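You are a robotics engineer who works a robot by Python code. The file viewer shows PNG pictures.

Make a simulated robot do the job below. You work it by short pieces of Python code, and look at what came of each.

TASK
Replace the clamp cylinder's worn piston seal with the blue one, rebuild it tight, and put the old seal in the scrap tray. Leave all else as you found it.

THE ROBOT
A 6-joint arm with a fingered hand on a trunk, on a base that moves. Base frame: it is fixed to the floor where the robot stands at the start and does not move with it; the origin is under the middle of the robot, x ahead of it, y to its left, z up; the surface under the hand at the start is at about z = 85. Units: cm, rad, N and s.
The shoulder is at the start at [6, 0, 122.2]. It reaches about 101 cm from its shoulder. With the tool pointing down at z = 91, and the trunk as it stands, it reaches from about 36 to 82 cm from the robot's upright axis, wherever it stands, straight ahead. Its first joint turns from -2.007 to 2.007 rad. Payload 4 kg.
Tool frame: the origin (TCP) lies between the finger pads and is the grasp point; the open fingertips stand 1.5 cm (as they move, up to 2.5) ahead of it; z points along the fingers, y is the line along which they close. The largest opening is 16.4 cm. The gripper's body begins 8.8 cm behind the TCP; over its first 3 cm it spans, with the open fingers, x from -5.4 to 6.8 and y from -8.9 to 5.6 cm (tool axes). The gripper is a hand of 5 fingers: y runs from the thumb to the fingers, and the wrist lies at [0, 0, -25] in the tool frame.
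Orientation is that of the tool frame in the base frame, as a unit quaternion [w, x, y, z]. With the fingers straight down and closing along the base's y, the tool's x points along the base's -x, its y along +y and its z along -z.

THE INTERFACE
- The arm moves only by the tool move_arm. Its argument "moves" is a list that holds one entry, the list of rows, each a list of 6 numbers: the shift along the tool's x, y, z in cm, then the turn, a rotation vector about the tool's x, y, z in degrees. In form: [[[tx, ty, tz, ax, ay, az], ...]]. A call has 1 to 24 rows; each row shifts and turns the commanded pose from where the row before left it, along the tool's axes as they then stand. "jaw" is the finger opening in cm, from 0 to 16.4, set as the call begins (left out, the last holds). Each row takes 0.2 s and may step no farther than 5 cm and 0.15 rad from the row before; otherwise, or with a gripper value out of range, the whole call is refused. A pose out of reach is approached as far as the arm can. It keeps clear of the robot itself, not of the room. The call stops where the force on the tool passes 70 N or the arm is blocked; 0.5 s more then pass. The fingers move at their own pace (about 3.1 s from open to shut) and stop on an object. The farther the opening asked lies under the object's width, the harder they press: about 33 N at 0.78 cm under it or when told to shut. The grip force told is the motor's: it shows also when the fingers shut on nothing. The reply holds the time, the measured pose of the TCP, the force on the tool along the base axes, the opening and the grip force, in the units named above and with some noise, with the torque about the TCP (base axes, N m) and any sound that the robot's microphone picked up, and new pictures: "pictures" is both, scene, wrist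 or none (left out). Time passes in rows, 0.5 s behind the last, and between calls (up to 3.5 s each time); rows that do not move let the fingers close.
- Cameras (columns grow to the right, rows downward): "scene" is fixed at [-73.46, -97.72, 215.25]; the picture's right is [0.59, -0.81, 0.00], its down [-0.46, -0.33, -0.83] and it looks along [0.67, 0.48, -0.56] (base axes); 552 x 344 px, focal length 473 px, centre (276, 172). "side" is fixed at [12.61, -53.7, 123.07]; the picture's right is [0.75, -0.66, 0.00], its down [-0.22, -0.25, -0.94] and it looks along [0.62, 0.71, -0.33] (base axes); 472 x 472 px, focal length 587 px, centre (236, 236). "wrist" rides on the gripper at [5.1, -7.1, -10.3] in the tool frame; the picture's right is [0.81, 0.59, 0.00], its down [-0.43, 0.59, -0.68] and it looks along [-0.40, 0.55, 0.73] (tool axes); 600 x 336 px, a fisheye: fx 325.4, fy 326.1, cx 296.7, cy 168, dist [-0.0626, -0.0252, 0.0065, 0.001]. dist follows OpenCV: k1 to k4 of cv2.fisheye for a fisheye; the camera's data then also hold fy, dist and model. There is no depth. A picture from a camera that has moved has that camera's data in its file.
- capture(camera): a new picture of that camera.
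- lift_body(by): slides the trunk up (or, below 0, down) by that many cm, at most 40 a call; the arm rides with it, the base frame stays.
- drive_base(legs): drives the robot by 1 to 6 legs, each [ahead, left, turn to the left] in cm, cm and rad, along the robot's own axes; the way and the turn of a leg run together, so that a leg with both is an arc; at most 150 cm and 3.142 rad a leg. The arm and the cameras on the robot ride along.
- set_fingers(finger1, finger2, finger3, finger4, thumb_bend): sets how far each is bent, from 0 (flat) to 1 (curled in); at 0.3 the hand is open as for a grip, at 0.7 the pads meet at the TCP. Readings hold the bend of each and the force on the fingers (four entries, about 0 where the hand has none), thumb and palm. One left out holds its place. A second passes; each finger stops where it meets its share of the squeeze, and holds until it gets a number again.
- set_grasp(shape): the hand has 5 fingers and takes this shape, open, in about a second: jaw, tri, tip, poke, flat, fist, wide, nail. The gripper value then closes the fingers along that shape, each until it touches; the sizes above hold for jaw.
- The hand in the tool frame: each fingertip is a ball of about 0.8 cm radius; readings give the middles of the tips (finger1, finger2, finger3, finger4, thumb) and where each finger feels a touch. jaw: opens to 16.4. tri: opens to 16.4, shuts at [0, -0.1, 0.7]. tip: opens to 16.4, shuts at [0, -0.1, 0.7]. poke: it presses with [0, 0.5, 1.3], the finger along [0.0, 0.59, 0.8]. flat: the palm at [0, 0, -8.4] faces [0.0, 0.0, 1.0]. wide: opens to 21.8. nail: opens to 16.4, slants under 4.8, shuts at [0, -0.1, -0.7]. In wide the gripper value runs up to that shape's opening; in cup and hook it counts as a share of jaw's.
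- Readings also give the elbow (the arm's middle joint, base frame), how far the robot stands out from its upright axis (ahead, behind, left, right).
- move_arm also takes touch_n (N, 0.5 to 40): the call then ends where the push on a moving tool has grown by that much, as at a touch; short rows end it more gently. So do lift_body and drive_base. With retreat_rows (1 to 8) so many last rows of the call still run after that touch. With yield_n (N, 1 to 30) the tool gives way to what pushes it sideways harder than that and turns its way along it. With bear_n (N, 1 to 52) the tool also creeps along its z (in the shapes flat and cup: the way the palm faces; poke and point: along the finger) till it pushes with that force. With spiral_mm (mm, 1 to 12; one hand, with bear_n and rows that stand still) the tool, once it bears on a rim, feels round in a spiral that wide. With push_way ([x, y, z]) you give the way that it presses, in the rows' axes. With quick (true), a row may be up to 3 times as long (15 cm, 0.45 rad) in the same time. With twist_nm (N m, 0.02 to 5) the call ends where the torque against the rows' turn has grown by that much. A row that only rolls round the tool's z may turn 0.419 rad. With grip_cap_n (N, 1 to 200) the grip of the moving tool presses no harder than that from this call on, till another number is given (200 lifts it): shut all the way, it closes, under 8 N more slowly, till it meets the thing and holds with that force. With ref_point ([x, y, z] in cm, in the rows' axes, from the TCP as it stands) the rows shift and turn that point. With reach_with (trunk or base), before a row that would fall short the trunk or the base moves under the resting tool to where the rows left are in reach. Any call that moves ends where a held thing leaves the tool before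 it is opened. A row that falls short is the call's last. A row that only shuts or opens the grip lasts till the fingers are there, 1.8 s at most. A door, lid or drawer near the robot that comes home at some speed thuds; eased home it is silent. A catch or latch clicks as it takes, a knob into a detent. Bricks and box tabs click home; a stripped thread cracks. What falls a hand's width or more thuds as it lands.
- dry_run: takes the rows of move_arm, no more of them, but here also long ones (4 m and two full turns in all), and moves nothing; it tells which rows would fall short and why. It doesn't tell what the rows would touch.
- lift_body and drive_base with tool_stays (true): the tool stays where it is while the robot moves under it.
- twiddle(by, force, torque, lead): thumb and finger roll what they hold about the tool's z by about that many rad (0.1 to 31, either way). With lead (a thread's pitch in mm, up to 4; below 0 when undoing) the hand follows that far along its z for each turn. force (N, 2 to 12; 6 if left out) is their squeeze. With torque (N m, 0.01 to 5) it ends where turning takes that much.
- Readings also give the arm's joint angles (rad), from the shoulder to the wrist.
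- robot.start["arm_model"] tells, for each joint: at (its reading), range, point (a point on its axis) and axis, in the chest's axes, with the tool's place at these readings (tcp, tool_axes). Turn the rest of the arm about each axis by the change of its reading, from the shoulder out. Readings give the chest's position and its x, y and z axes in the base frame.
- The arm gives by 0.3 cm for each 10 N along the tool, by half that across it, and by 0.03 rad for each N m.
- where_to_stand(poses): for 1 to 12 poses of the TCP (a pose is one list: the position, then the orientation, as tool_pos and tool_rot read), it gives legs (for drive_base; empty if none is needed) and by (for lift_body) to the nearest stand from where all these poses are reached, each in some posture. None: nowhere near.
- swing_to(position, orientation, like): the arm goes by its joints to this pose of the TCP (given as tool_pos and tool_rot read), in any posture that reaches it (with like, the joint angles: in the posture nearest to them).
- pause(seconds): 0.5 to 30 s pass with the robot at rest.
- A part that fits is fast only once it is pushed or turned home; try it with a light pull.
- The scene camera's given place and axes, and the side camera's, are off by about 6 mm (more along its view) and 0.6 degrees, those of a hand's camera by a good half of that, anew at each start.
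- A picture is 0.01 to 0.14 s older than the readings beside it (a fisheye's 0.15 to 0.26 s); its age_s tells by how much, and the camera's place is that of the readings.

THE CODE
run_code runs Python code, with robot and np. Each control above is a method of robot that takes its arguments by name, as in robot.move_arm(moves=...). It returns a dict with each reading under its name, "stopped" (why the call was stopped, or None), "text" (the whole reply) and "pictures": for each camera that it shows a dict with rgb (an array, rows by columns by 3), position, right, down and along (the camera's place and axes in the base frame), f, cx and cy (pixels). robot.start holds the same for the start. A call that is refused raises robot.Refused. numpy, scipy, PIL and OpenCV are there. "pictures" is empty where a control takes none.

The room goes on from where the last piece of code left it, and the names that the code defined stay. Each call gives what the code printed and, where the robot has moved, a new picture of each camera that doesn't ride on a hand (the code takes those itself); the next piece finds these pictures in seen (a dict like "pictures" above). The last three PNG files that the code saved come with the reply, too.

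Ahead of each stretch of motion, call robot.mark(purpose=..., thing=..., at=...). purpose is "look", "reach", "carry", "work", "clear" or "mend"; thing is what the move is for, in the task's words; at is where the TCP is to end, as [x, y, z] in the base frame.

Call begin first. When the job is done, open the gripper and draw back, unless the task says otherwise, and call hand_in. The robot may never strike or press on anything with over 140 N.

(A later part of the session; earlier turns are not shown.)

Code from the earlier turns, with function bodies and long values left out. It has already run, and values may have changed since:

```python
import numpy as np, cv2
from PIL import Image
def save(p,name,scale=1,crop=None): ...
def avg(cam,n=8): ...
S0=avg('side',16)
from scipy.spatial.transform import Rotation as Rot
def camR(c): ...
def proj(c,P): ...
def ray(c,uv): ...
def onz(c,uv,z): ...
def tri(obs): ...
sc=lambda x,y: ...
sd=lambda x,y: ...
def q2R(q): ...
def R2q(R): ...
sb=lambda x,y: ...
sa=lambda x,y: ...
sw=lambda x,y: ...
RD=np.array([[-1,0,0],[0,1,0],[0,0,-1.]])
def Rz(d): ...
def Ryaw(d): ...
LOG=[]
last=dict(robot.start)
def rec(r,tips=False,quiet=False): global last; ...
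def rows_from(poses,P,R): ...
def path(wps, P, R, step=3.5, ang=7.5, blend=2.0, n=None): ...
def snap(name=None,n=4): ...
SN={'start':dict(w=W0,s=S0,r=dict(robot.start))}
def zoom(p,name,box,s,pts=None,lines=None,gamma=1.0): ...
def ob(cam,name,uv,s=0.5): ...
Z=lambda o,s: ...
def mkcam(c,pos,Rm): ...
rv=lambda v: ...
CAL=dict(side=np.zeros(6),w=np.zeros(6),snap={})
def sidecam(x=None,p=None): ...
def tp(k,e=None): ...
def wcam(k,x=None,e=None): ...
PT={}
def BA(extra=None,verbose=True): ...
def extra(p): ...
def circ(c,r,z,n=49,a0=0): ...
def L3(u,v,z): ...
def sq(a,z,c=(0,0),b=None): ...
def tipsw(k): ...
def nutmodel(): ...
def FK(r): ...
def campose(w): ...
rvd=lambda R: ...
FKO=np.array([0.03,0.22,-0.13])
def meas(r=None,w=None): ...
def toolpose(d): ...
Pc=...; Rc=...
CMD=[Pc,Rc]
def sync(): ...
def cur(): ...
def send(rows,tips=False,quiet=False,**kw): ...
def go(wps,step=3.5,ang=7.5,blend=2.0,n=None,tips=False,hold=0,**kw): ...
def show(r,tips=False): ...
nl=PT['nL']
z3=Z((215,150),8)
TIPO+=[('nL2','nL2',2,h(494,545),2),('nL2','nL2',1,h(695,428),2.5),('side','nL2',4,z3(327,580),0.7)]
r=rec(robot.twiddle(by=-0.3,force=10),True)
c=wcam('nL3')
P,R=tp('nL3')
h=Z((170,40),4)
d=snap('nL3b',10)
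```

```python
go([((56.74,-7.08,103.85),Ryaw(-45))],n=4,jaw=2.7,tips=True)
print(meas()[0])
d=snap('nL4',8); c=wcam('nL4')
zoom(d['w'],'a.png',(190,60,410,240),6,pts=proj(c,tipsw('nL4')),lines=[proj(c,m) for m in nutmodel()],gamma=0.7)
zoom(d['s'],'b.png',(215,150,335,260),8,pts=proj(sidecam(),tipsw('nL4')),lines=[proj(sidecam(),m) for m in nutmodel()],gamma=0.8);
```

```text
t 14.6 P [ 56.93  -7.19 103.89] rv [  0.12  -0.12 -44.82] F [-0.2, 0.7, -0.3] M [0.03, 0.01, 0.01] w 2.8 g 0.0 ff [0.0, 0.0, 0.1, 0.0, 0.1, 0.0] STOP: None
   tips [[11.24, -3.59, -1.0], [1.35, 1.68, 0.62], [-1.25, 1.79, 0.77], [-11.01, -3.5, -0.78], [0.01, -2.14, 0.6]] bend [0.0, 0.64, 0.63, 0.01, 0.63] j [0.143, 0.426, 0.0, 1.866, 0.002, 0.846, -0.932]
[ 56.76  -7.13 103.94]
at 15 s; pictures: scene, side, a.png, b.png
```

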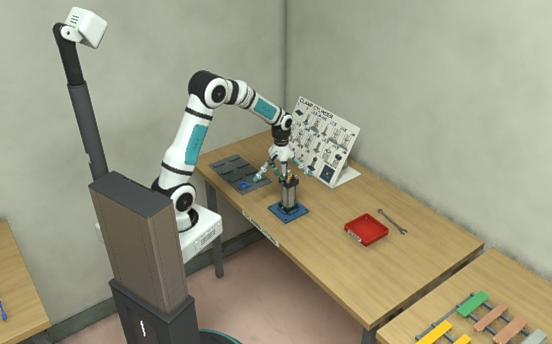

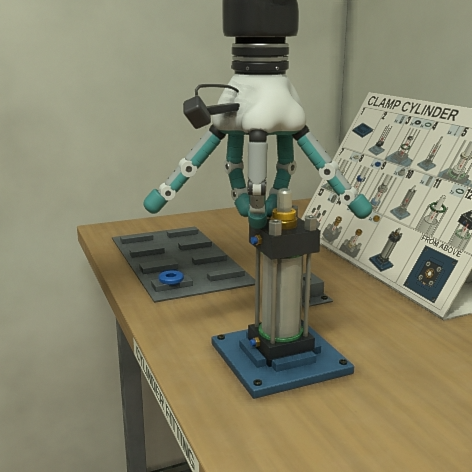

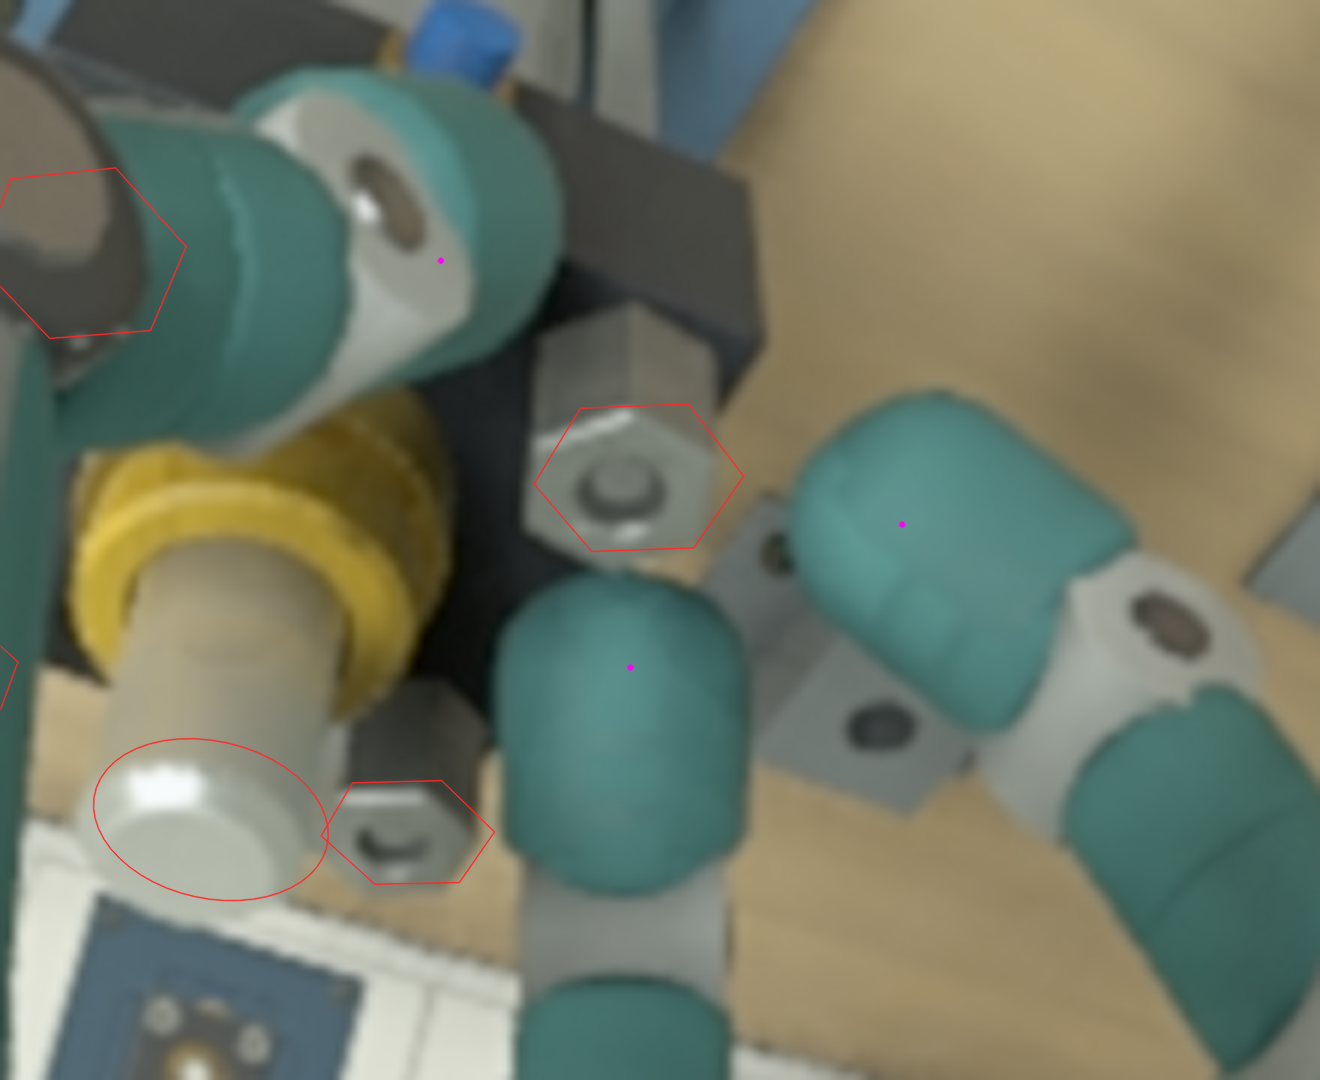

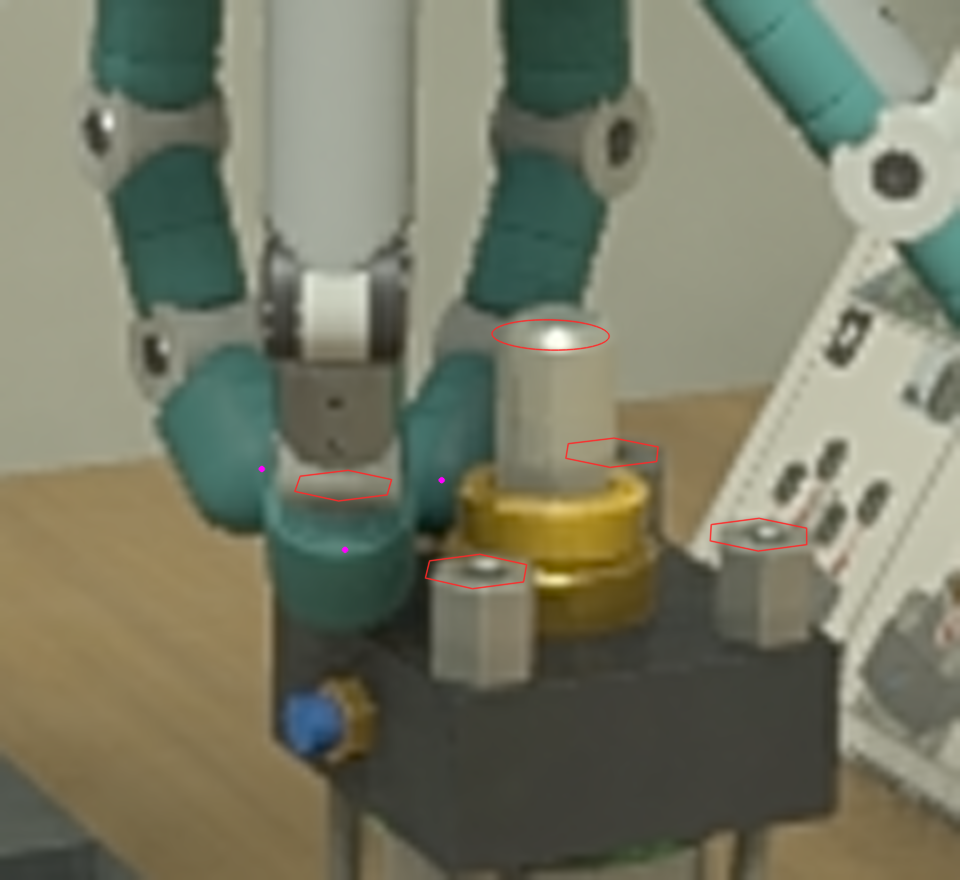

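```python
c=wcam('nL4'); h=Z((190,60),6); q=onz(c,h(620,488),103.6); print('nut now',q)
N=np.array([56.78,-7.11])
go([((N[0],N[1],103.68),Ryaw(-66))],n=2,jaw=2.4,tips=True)
r=send([[0]*6,[0]*6],jaw=0,grip_cap_n=10,tips=True); print(meas()[0])
d=snap('nL5',4); c=wcam('nL5')
a=zoom(d['w'],None,(220,70,380,220),5,pts=proj(c,tipsw('nL5')),gamma=0.7)
r=send([[0,0,0,0,0,-14]]*3,tips=True); print(meas()[0])
d=snap('nL6',4); c=wcam('nL6')
b=zoom(d['w'],None,(220,70,380,220),5,pts=proj(c,tipsw('nL6')),gamma=0.7)
Image.fromarray(np.hstack([a,b])).save('a.png')
Image.fromarray(np.hstack([zoom(SN[k]['s'],None,(225,160,325,260),7,gamma=.8) for k in('nL5','nL6')])).save('b.png')
```

```text
nut now [ 56.78  -7.16 103.6 ]
t 15.5 P [ 56.95  -7.26 103.73] rv [  0.12  -0.24 -66.01] F [-0.5, -0.1, 0.0] M [-0.01, -0.01, 0.04] w 2.41 g 0.1 ff [0.1, 0.0, 0.0, 0.0, 0.1, 0.0] STOP: None
   tips [[11.08, -3.63, -0.91], [0.89, 1.31, 0.5], [-1.0, 1.2, 0.51], [-11.08, -3.56, -0.86], [0.01, -1.6, 0.38]] bend [0.0, 0.67, 0.67, 0.06, 0.64] j [0.141, 0.428, 0.0, 1.866, 0.002, 0.841, -0.56]
t 16.8 P [ 56.97  -7.14 103.76] rv [  0.12  -0.12 -65.66] F [0.5, -2.0, 5.2] M [0.0, -0.03, 0.0] w 0.61 g 10.0 ff [0.1, 4.9, 3.7, 0.1, 7.4, 0.1] STOP: None
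   tips [[10.71, -3.53, -0.56], [0.47, 0.86, 0.65], [-0.62, 0.7, 0.46], [-10.67, -3.43, -0.64], [0.04, -0.8, 0.47]] bend [0.11, 0.69, 0.7, 0.11, 0.69] j [0.141, 0.429, 0.0, 1.866, 0.002, 0.841, -0.565]
   extra {'mean force': [0.03, -0.05, 0.73], 'touch': [None, [0.4, 0.57, 0.56], [-0.37, 0.44, 0.52], None, [-0.04, -0.59, 0.48]]}
[ 56.9   -7.12 103.72]
t 18.0 P [ 56.8   -7.23 103.96] rv [  0.12  -0.12 -23.9 ] F [1.3, -1.5, 0.6] M [0.02, -0.03, -0.07] w 0.45 g 9.2 ff [0.1, 6.3, 5.1, 0.1, 5.3, 0.1] STOP: None
   tips [[9.05, -2.93, 0.52], [0.49, 0.91, 0.75], [-0.94, 0.49, 0.62], [-8.93, -2.89, 0.51], [0.06, -0.88, 0.61]] bend [0.26, 0.69, 0.7, 0.27, 0.69] j [0.145, 0.429, 0.0, 1.862, 0.003, 0.846, -1.3]
   extra {'touch': [None, [0.37, 0.71, 0.72], [-0.56, 0.51, 0.66], None, [0.1, -0.56, 0.62]]}
[ 56.86  -7.19 103.83]
at 18 s; pictures: scene, side, a.png, b.png
```

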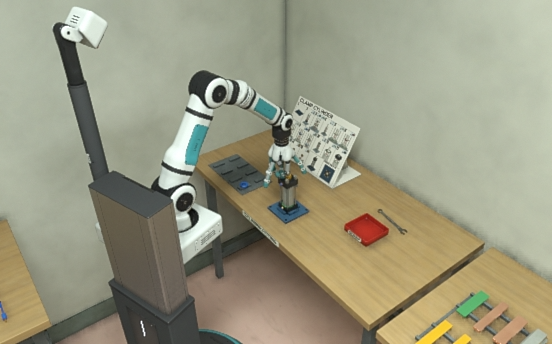

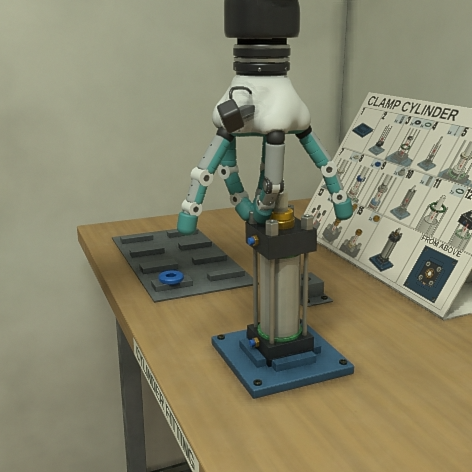

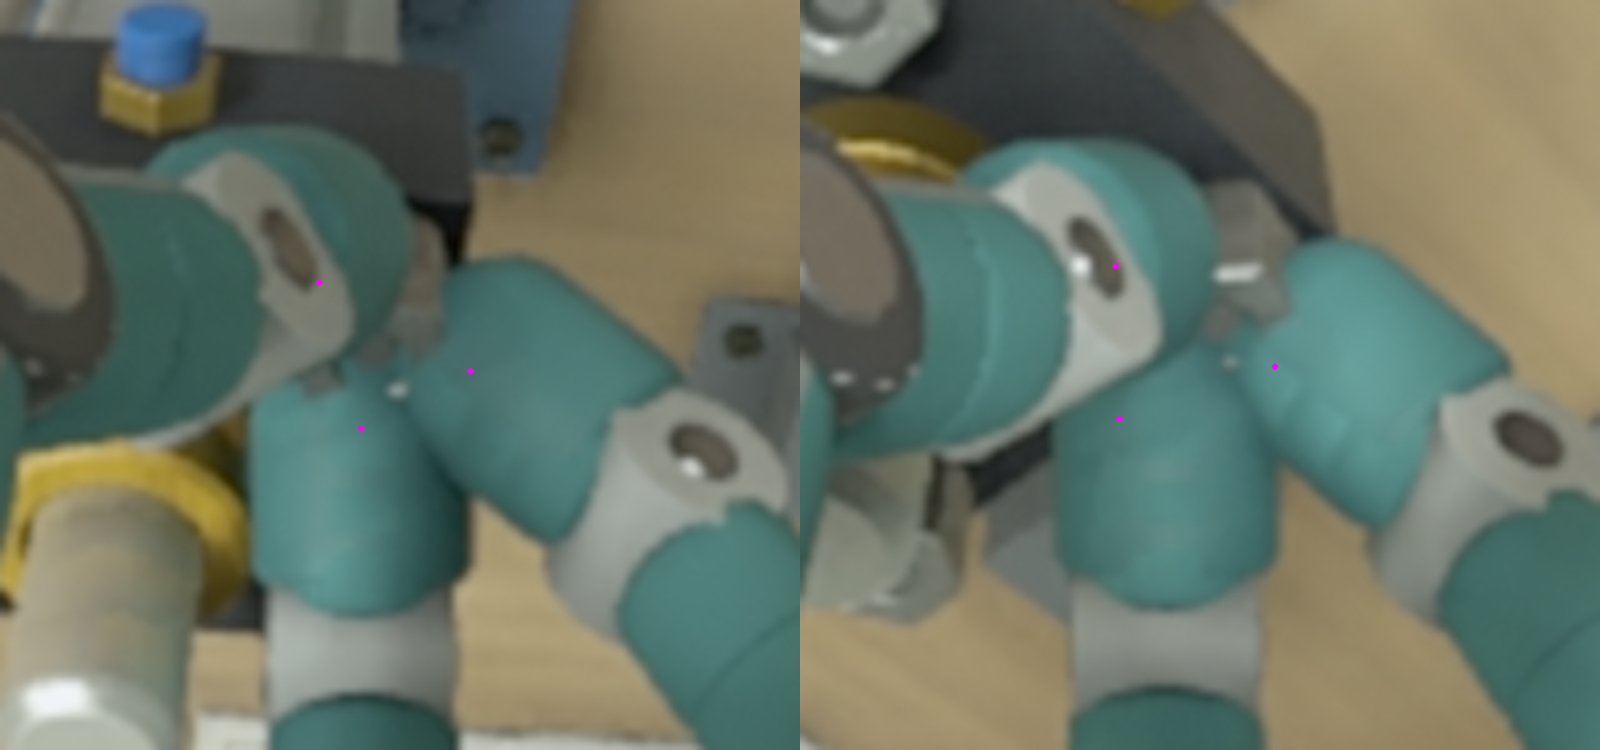

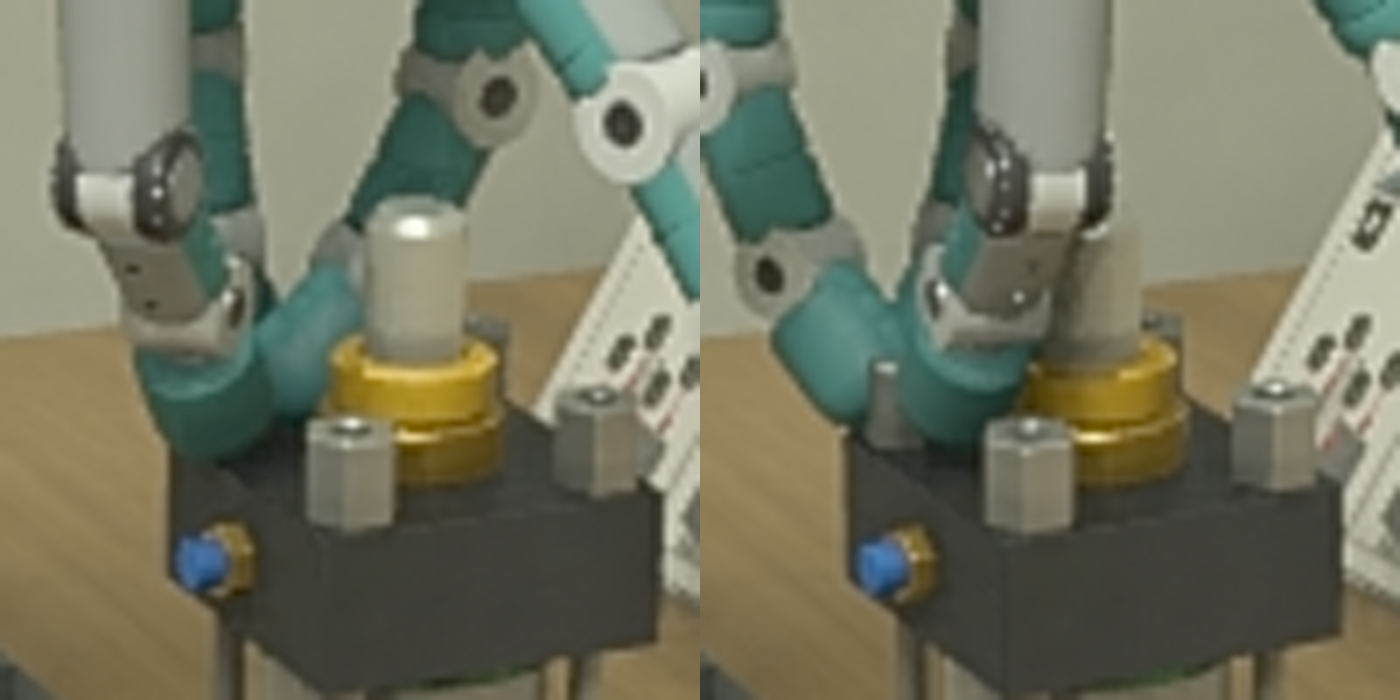

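```python
def rectify(k,ctr,z,half=1.3,px=120,which='w',gamma=0.7):
    c=wcam(k) if which=='w' else sidecam(); a=SN[k][which]['f32']
    n=int(2*half*px); g=(np.arange(n)+.5)/px-half
    X,Y=np.meshgrid(g,g)   # picture up = +x, left = +y
    Pw=np.c_[ctr[0]-Y.ravel(),ctr[1]-X.ravel(),np.full(n*n,z)]
    uv=(proj(c,Pw)-0.5).astype(np.float32)
    o=cv2.remap(a,uv[:,0].reshape(n,n),uv[:,1].reshape(n,n),cv2.INTER_CUBIC)
    return (255*(np.clip(o,0,255)/255)**gamma).astype(np.uint8)
ims=[rectify('nL2',N,103.6),rectify('nL4',N,103.6)]
N=np.array([56.72,-7.10]); z=103.65
for i in range(4):
    P,R=cur(); send([[0]*6]+rows_from(path([((N[0],N[1],z),Ryaw(-67))],P,R,n=2),P,R),jaw=2.6,tips=(i==0))
    snap('a%d'%i,3); ims.append(rectify('a%d'%i,N,103.6))
    if i==3: break
    r=send([[0]*6]+[[0,0,-0.005,0,0,-22.5]]*2,jaw=0); z+=0.01
Image.fromarray(np.vstack([np.hstack(ims[:3]),np.hstack(ims[3:])])).save('a.png')
zoom(SN['a3']['w'],'b.png',(190,60,410,240),6,gamma=.7)
zoom(SN['a3']['s'],'c.png',(225,160,325,260),10,gamma=.8);
```

```text
t 20.4 P [ 56.72  -7.22 103.63] rv [  0.24  -0.24 -67.16] F [0.6, -0.1, 2.7] M [-0.04, -0.15, 0.01] w 2.57 g 0.0 ff [0.0, 0.1, 0.2, 0.0, 0.0, 0.0] STOP: None
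   tips [[11.35, -3.69, -1.14], [1.37, 1.61, 0.75], [-1.2, 1.71, 0.68], [-11.18, -3.74, -1.03], [-0.02, -2.02, 0.74]] bend [0.0, 0.64, 0.64, 0.0, 0.64] j [0.145, 0.428, 0.0, 1.869, 0.005, 0.84, -0.548]
t 23.1 P [ 56.73  -7.2  103.93] rv [  0.58  -0.23 -21.9 ] F [-0.5, 0.1, 2.0] M [0.05, 0.04, -0.03] w 0.0 g 10.3 ff [0.1, 7.9, 7.4, 0.0, 9.6, 0.0] STOP: None
   extra {'touch': [None, [0.45, 0.55, 0.82], [-0.77, 0.5, 0.88], None, [-0.02, -0.4, 0.76]]}
t 25.5 P [ 56.75  -7.18 103.67] rv [ -0.12  -0.12 -67.  ] F [-0.2, 0.2, 0.1] M [0.01, -0.04, 0.06] w 2.65 g 0.2 ff [0.0, 0.0, 0.6, 0.0, 0.1, 0.0] STOP: None
   extra {'touch': [None, None, [-2.24, 2.91, 0.2], None, None]}
t 27.2 P [ 56.81  -7.04 103.81] rv [  0.23   0.35 -21.68] F [-0.9, 0.6, -0.8] M [0.03, 0.0, -0.02] w 0.09 g 8.9 ff [0.0, 4.6, 6.8, 0.1, 9.4, 0.0] STOP: None
   extra {'touch': [None, [0.16, 0.47, 0.64], [-0.41, 0.61, 1.02], None, [0.03, -0.54, 0.59]]}
t 29.5 P [ 56.76  -7.1  103.75] rv [  0.12  -0.36 -66.9 ] F [-0.3, -0.4, 1.4] M [-0.01, -0.05, 0.01] w 2.52 g 0.1 ff [0.1, 0.1, 0.2, 0.0, 0.1, 0.1] STOP: None
t 31.6 P [ 56.69  -7.19 103.74] rv [  0.46   0.   -21.56] F [-3.2, 1.5, 1.4] M [0.0, -0.03, 0.02] w 0.19 g 9.5 ff [0.1, 4.4, 5.9, 0.0, 8.7, 0.1] STOP: None
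   extra {'touch': [None, [0.15, 0.26, 0.74], [-0.64, 0.68, 1.16], None, [-0.02, -0.53, 0.61]]}
t 33.4 P [ 56.9   -7.11 103.84] rv [  0.24  -0.36 -66.74] F [2.0, 2.3, 0.0] M [-0.02, 0.0, 0.08] w 2.58 g 0.0 ff [0.0, 0.1, 0.0, 0.1, 0.0, 0.0] STOP: None
at 33 s; pictures: scene, side, a.png, b.png, c.png
```

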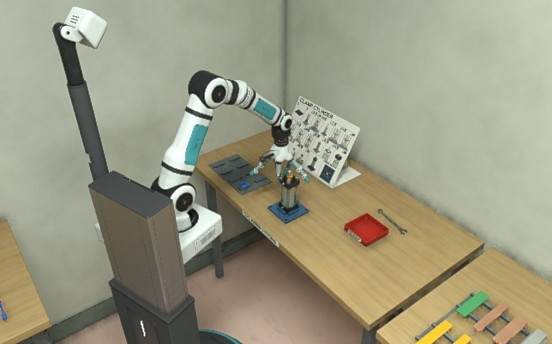

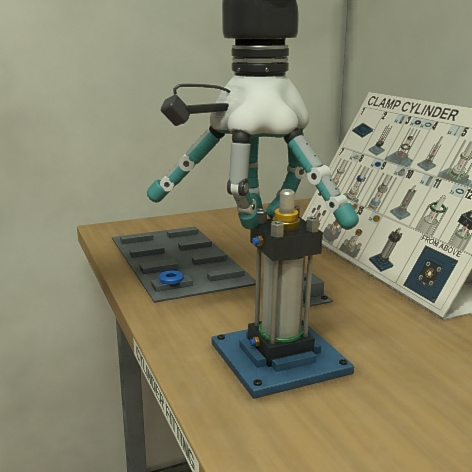

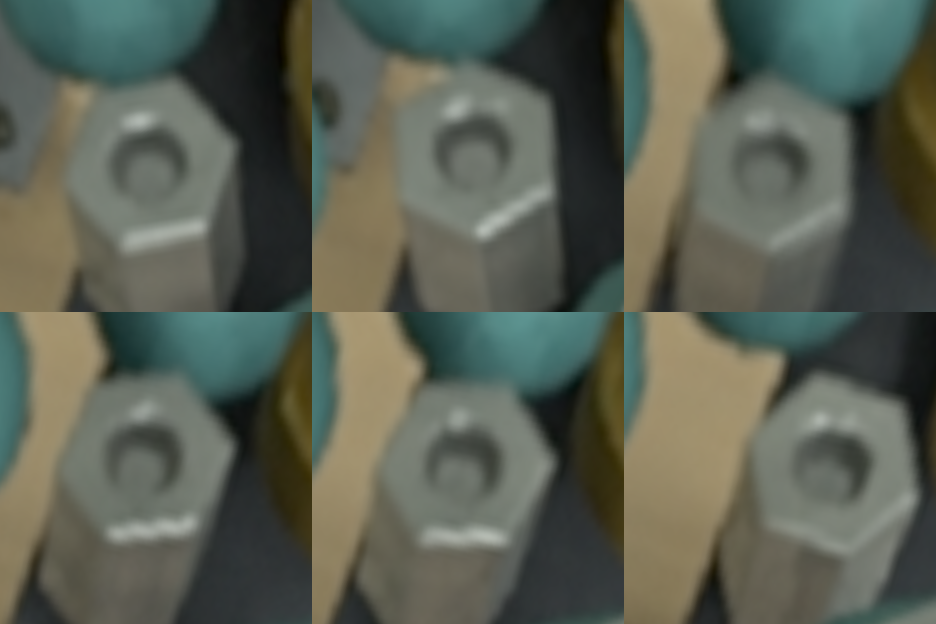

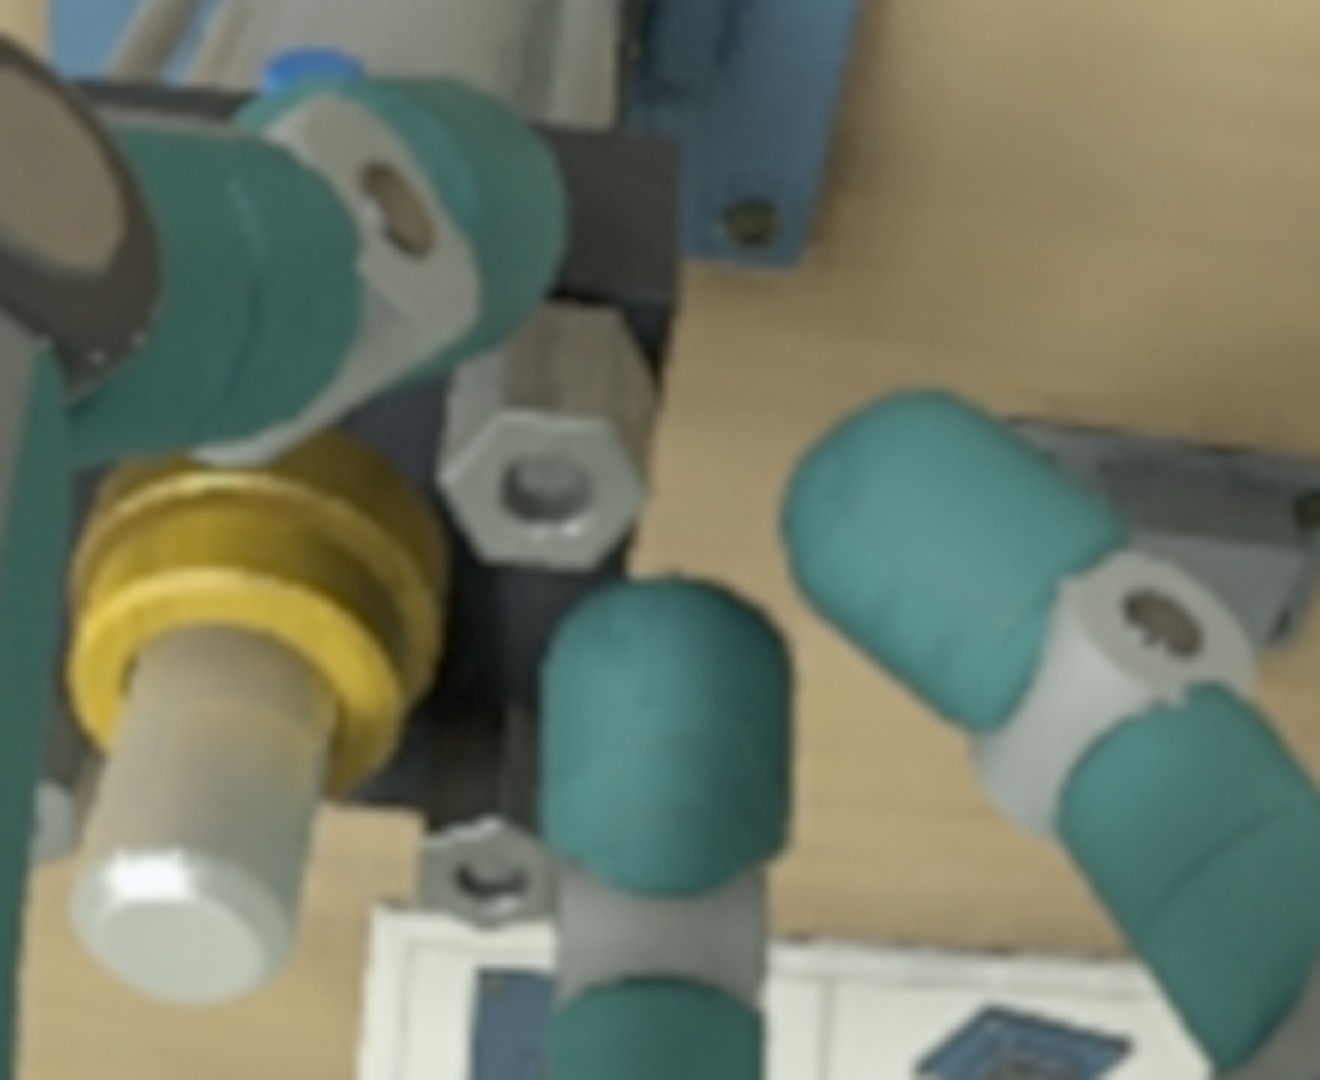

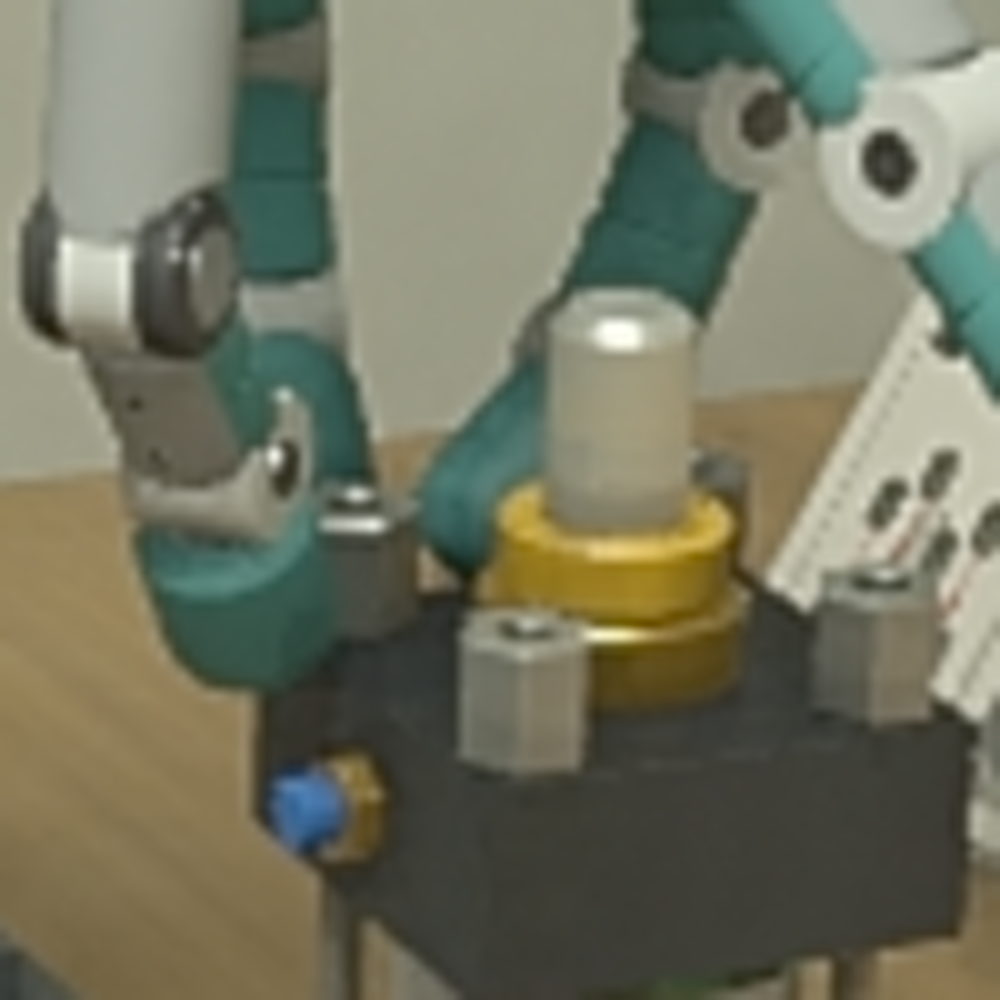

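```python
robot.mark(purpose='work',thing='left tie-rod nut',at=[56.7,-7.1,103.8])
go([((56.70,-7.08,103.8),Ryaw(-38))],n=4,jaw=2.2,tips=True)
rec(robot.set_fingers(finger1=0.1,finger3=0.1,finger4=0.05,finger2=0.655,thumb_bend=0.655),True)
d=snap('b0',4); print(tp('b0')[0])
zoom(d['w'],'a.png',(190,60,410,240),5,lines=[proj(wcam('b0'),m) for m in nutmodel()],pts=proj(wcam('b0'),tipsw('b0')),gamma=.7)
zoom(d['s'],'b.png',(205,130,345,370),5,lines=[proj(sidecam(),m) for m in nutmodel()],gamma=.8);
```

```text
t 34.6 P [ 56.75  -7.25 103.9 ] rv [  0.23  -0.23 -37.92] F [-0.6, 0.1, 0.5] M [-0.01, -0.02, -0.02] w 2.07 g 0.1 ff [0.1, 0.0, 0.0, 0.0, 0.0, 0.1] STOP: None
   tips [[11.25, -3.71, -1.09], [1.24, 1.59, 0.68], [-1.22, 1.6, 0.7], [-11.17, -3.69, -0.96], [0.01, -2.04, 0.71]] bend [0.0, 0.64, 0.64, 0.0, 0.65] j [0.145, 0.424, 0.0, 1.868, 0.007, 0.845, -1.059]
t 35.9 P [ 56.76  -7.22 103.88] rv [  0.23  -0.23 -37.92] F [0.1, -0.8, 0.5] M [-0.03, 0.0, 0.01] w 10.6 g 0.1 ff [0.1, 0.0, 0.0, 0.1, 0.0, 0.0] STOP: None
   tips [[11.72, -3.83, -1.57], [1.04, 1.52, 0.72], [-2.42, 3.37, 1.2], [-11.77, -3.73, -1.55], [0.0, -1.81, 0.69]] bend [0.0, 0.65, 0.52, 0.0, 0.65] j [0.145, 0.424, 0.0, 1.868, 0.007, 0.845, -1.058]
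   extra {'mean force': [0.22, 0.13, 0.02]}
[ 56.66  -7.05 103.91]
at 36 s; pictures: scene, side, a.png, b.png
```

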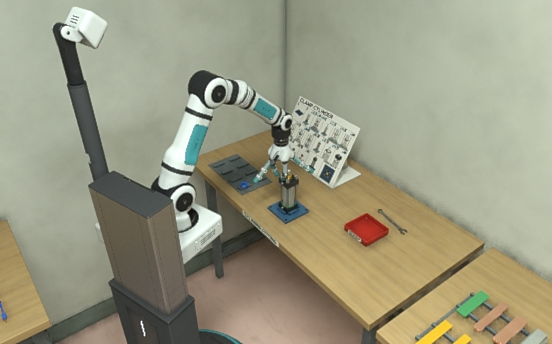

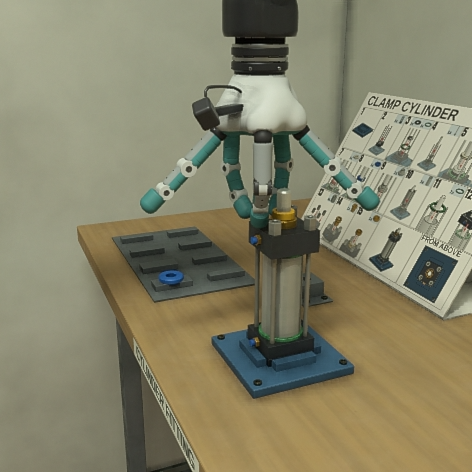

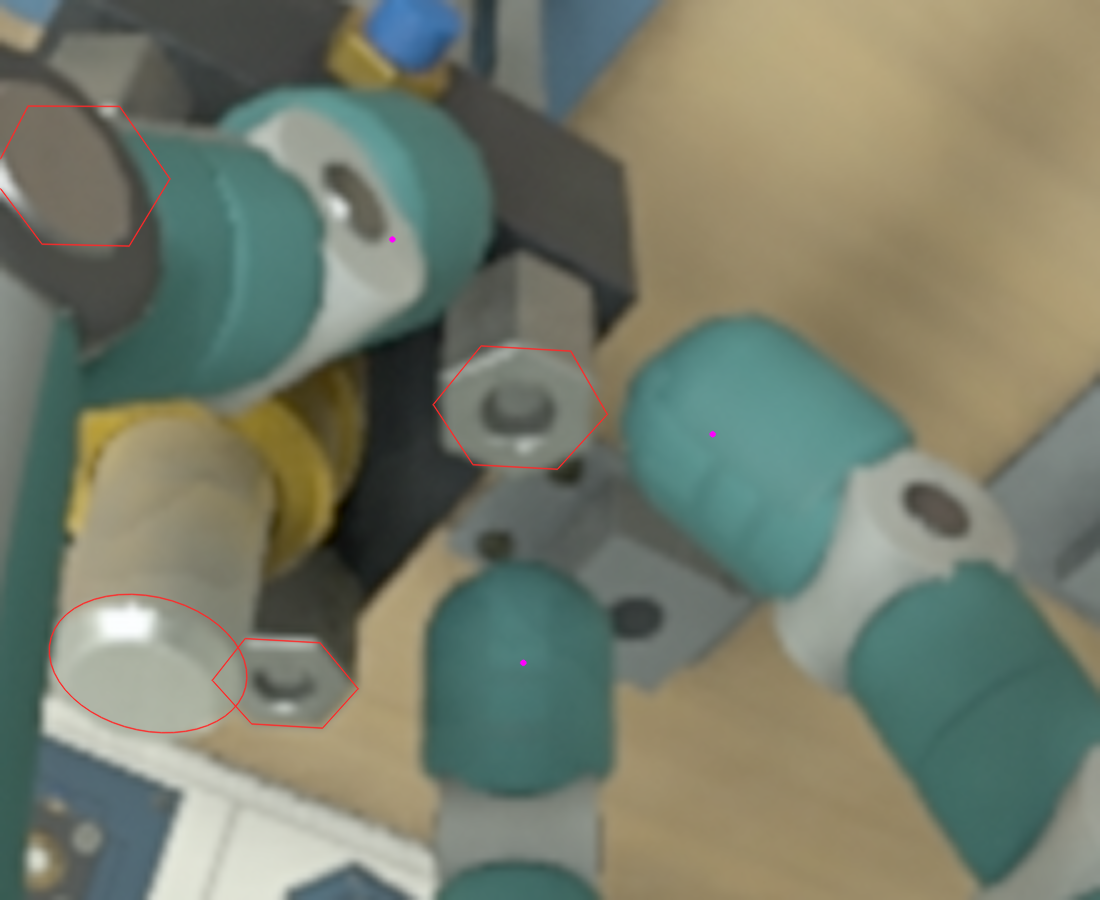

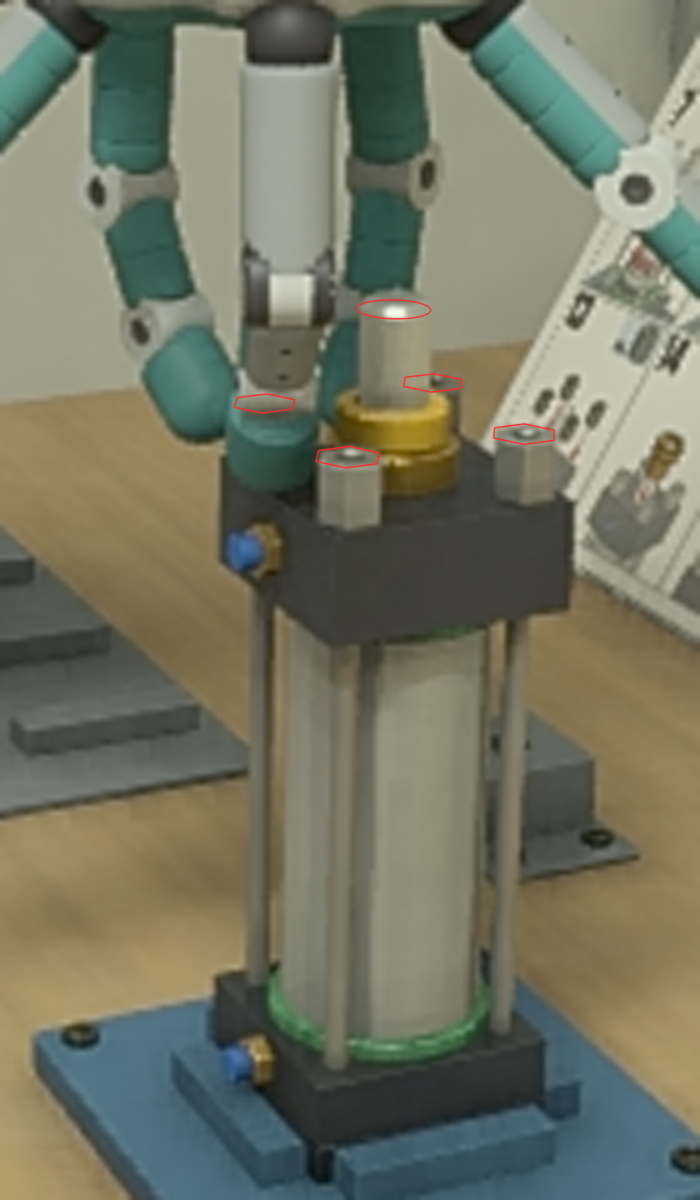

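```python
rec(robot.pause(seconds=2),True);
```

```text
t 37.9 P [ 56.76  -7.22 103.88] rv [  0.23  -0.23 -37.92] F [-0.2, -0.5, 0.2] M [0.02, -0.02, 0.04] w 10.69 g 0.1 ff [0.0, 0.0, 0.0, 0.0, 0.1, 0.0] STOP: None
   tips [[11.75, -3.79, -1.65], [1.04, 1.52, 0.72], [-5.02, 6.92, 0.83], [-11.99, -3.87, -1.81], [0.0, -1.81, 0.69]] bend [0.0, 0.65, 0.32, 0.0, 0.65] j [0.145, 0.424, 0.0, 1.868, 0.007, 0.845, -1.058]
   extra {'mean force': [0.01, 0.08, -0.1]}
at 38 s; pictures: scene, side
```

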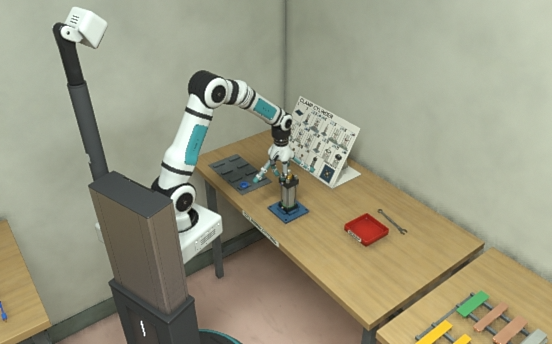

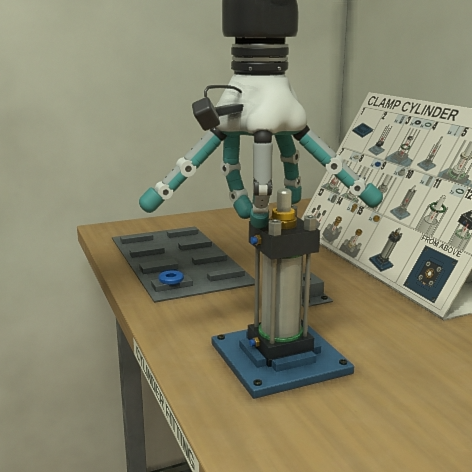

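```python
OFF=np.array([0.26,-0.08,0])
def npose(N,psi,z,off=OFF):
    R=Ryaw(psi); return np.array([N[0],N[1],z])-R@off,R
def psi_now(): 
    M=CMD[1]@RD.T; return np.degrees(np.arctan2(M[1,0],M[0,0]))
def roll(N,p0,p1,z0,z1,off=OFF,per=23.0,pre=0,hold=0,off0=None,**kw):
    n=int(np.ceil(abs(p1-p0)/per)); P,R=cur(); off0=off if off0 is None else off0
    poses=[npose(N,p0+(p1-p0)*(i+1)/n,z0+(z1-z0)*(i+1)/n,off0+(off-off0)*(i+1)/n) for i in range(n)]
    return send([[0]*6]*pre+rows_from(poses,P,R)+[[0]*6]*hold,**kw)
N=np.array([56.70,-7.06])
roll(N,-38,-125,103.8,103.78,off0=np.zeros(3),tips=True)
snap('b1',3)
rec(robot.set_fingers(finger2=0.73,thumb_bend=0.73),True)
snap('b2',3)
roll(N,-125,-37,103.78,103.8,tips=True)
snap('b3',3)
rec(robot.set_fingers(finger2=0.655,thumb_bend=0.655),True)
snap('b4',3)
ks=['b1','b2','b3','b4']
Image.fromarray(np.hstack([zoom(SN[k]['w'],None,(230,80,360,210),3,gamma=.7) for k in ks])).save('a.png')
Image.fromarray(np.hstack([zoom(SN[k]['s'],None,(230,170,330,260),4,gamma=.8) for k in ks])).save('b.png')
Image.fromarray(np.hstack([rectify(k,N,103.65) for k in ['b0','b1','b4']])).save('c.png')
```

```text
t 39.3 P [ 56.84  -7.41 103.92] rv [   0.14    0.14 -124.87] F [0.1, -0.7, -0.7] M [0.02, 0.01, -0.03] w 10.69 g 0.0 ff [0.0, 0.0, 0.0, 0.0, 0.1, 0.0] STOP: None
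   tips [[11.75, -3.79, -1.65], [1.04, 1.52, 0.72], [-6.48, 9.02, -0.68], [-11.9, -3.89, -1.72], [0.0, -1.81, 0.69]] bend [0.0, 0.65, 0.13, 0.0, 0.65] j [0.148, 0.428, 0.0, 1.862, 0.005, 0.85, 0.457]
t 40.3 P [ 56.78  -7.32 103.91] rv [   0.14    0.14 -124.87] F [-1.7, 0.6, 2.0] M [0.02, 0.02, 0.0] w 10.81 g 3.6 ff [0.0, 2.1, 0.0, 0.1, 4.0, 0.0] STOP: None
   tips [[11.75, -3.79, -1.65], [0.78, 1.21, 0.77], [-6.74, 9.25, -0.83], [-11.9, -3.89, -1.72], [-0.08, -1.21, 0.7]] bend [0.0, 0.66, 0.1, 0.0, 0.68] j [0.148, 0.426, 0.0, 1.864, 0.005, 0.85, 0.457]
   extra {'mean force': [-0.96, 0.46, 0.3], 'touch': [None, [0.62, 0.59, 0.81], None, None, [0.23, -0.69, 0.68]]}
t 41.5 P [ 57.19  -7.34 103.96] rv [  0.23   0.12 -36.62] F [-0.2, 0.4, 3.3] M [-0.04, 0.0, -0.04] w 10.81 g 3.7 ff [0.0, 2.9, 0.1, 0.0, 4.0, 0.0] STOP: None
   tips [[11.75, -3.79, -1.65], [0.77, 1.16, 0.82], [-6.74, 9.25, -0.83], [-11.9, -3.89, -1.72], [-0.08, -1.21, 0.7]] bend [0.0, 0.67, 0.1, 0.0, 0.68] j [0.145, 0.436, 0.0, 1.85, 0.007, 0.855, -1.082]
   extra {'touch': [None, [0.58, 0.57, 0.71], None, None, [0.12, -0.56, 0.73]]}
t 42.7 P [ 57.11  -7.15 103.71] rv [  0.23   0.12 -36.98] F [-0.4, -0.4, -0.5] M [0.0, -0.01, 0.0] w 10.68 g 0.1 ff [0.1, 0.1, 0.2, 0.0, 0.0, 0.0] STOP: None
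   tips [[11.75, -3.79, -1.65], [0.99, 1.45, 0.64], [-6.74, 9.25, -0.83], [-11.9, -3.89, -1.72], [-0.02, -1.92, 0.69]] bend [0.0, 0.65, 0.1, 0.0, 0.65] j [0.145, 0.436, 0.0, 1.852, 0.007, 0.853, -1.073]
   extra {'mean force': [-0.43, -0.4, 0.7]}
at 44 s; pictures: scene, side, a.png, b.png, c.png
```

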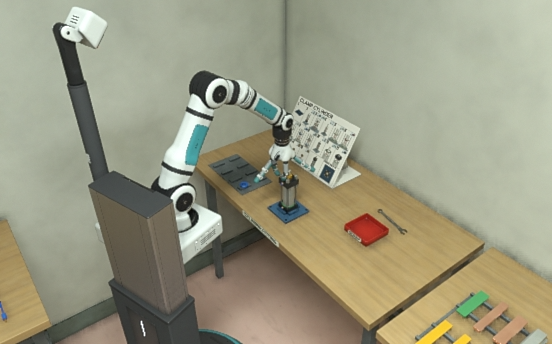

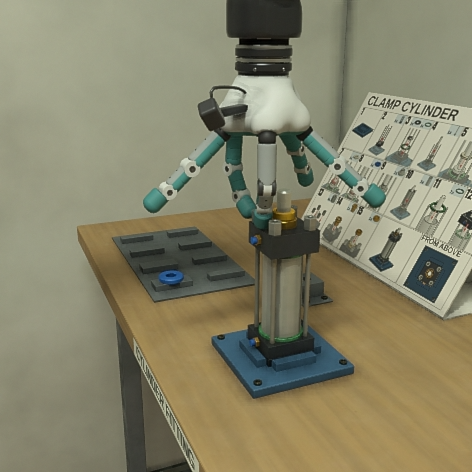

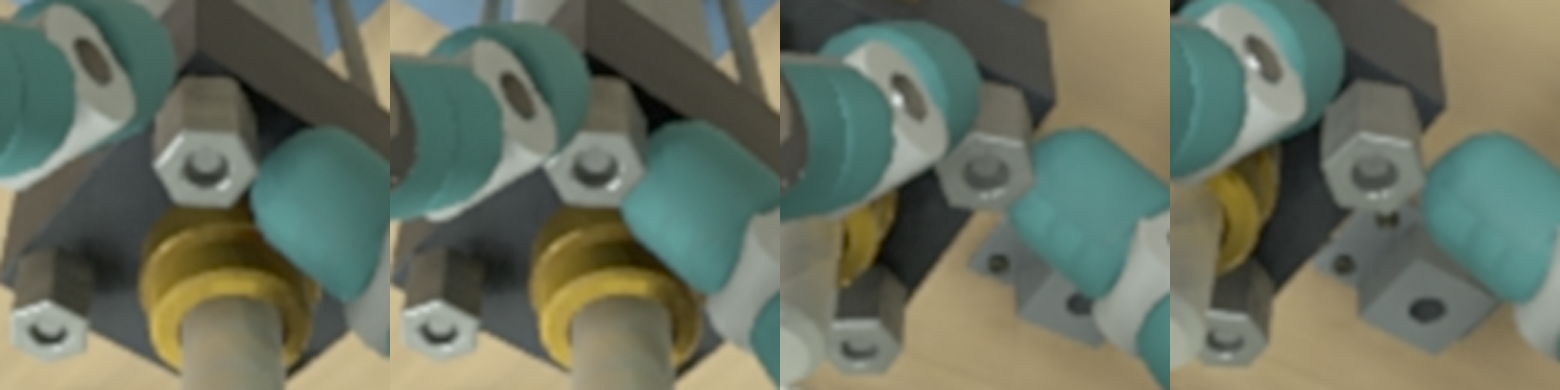

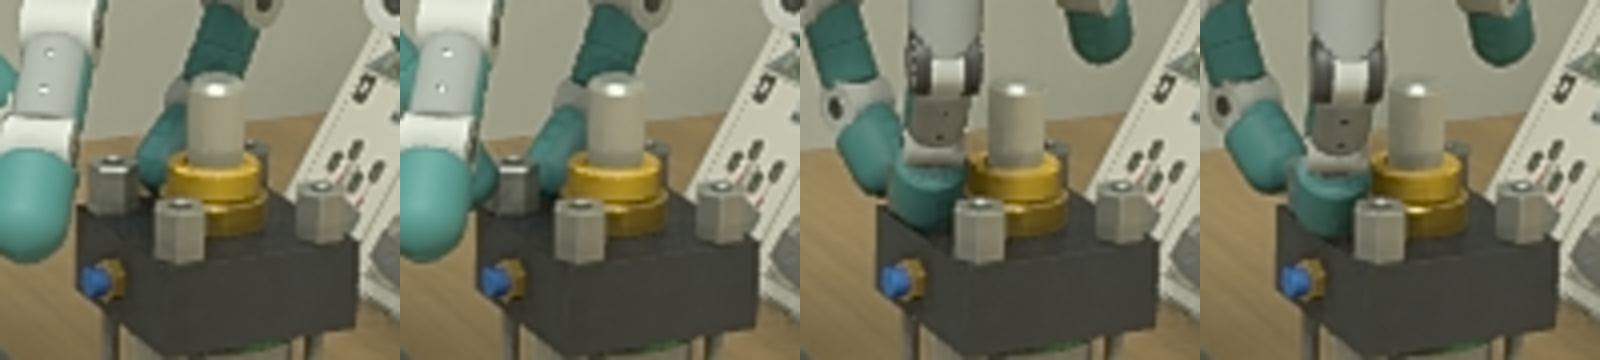

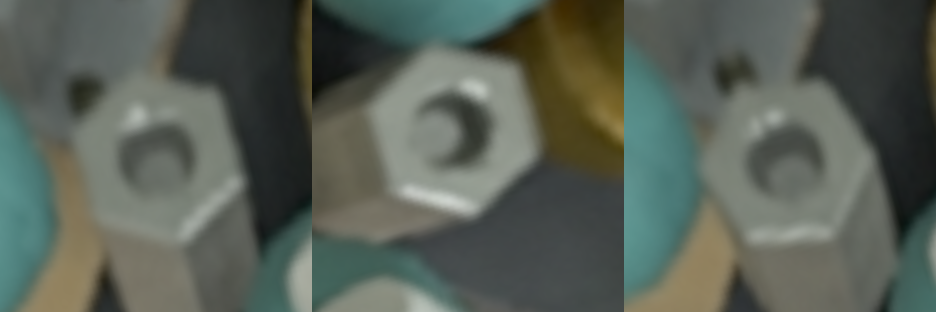

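```python
def brief(r,tag=''):
    print(tag,'t',r['time_s'],'z',r['tool_pos'][2],'F',r['force'],'Mz',r['moment'][2],'ff',[r['finger forces'][i] for i in(1,2,4)],r['stopped'] or '',[x for x in r['text'].split('\n') if x.split(':')[0] not in r or 'sound' in x or 'hear' in x] or '')
OPEN=0.655
def stroke(N,pa,pb,z,dz,key=None):
    # from pb (open) back to pa, grip, turn to pb, let go
    r=roll(N,pb,pa,z,z,quiet=True)
    if key: snap(key,4)
    rec(robot.set_fingers(finger2=0.73,thumb_bend=0.73),quiet=True)
    r=roll(N,pa,pb,z,z+dz,quiet=True); brief(r,key)
    rec(robot.set_fingers(finger2=OPEN,thumb_bend=OPEN),quiet=True)
z=103.8
for i in range(6):
    stroke(N,-127,-37,z,0.025,'c%d'%i); z+=0.025
ks=['b1']+['c%d'%i for i in range(6)]
ims=[zoom(SN[k]['s'],None,(248,200,288,240),10,gamma=.7) for k in ks]+[zoom(S0,None,(248,200,288,240),10,gamma=.7)]
Image.fromarray(np.vstack([np.hstack(ims[:4]),np.hstack(ims[4:])])).save('a.png')
ims=[zoom(SN[k]['w'],None,(265,95,330,160),6,gamma=.7) for k in ks]; ims.append(ims[0]*0)
Image.fromarray(np.vstack([np.hstack(ims[:4]),np.hstack(ims[4:])])).save('b.png')
```

```text
c0 t 47.7 z 103.8 F [0.6, -0.5, 0.9] Mz 0.01 ff [2.0, 0.0, 2.1]  
c1 t 52.5 z 103.95 F [0.6, -0.5, 0.4] Mz -0.03 ff [1.9, 0.0, 1.8]  
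c2 t 57.8 z 104.5 F [-1.3, -3.6, 12.2] Mz 0.01 ff [1.3, 0.0, 12.6]  
c3 t 62.7 z 104.03 F [1.1, -2.7, 2.7] Mz -0.02 ff [3.0, 0.1, 4.6]  
c4 t 67.6 z 103.86 F [0.0, -2.5, -0.5] Mz -0.03 ff [4.7, 0.0, 6.4]  
c5 t 72.6 z 104.14 F [-1.8, -2.3, 0.5] Mz 0.05 ff [1.6, 0.0, 4.1]
at 74 s; pictures: scene, side, a.png, b.png
```

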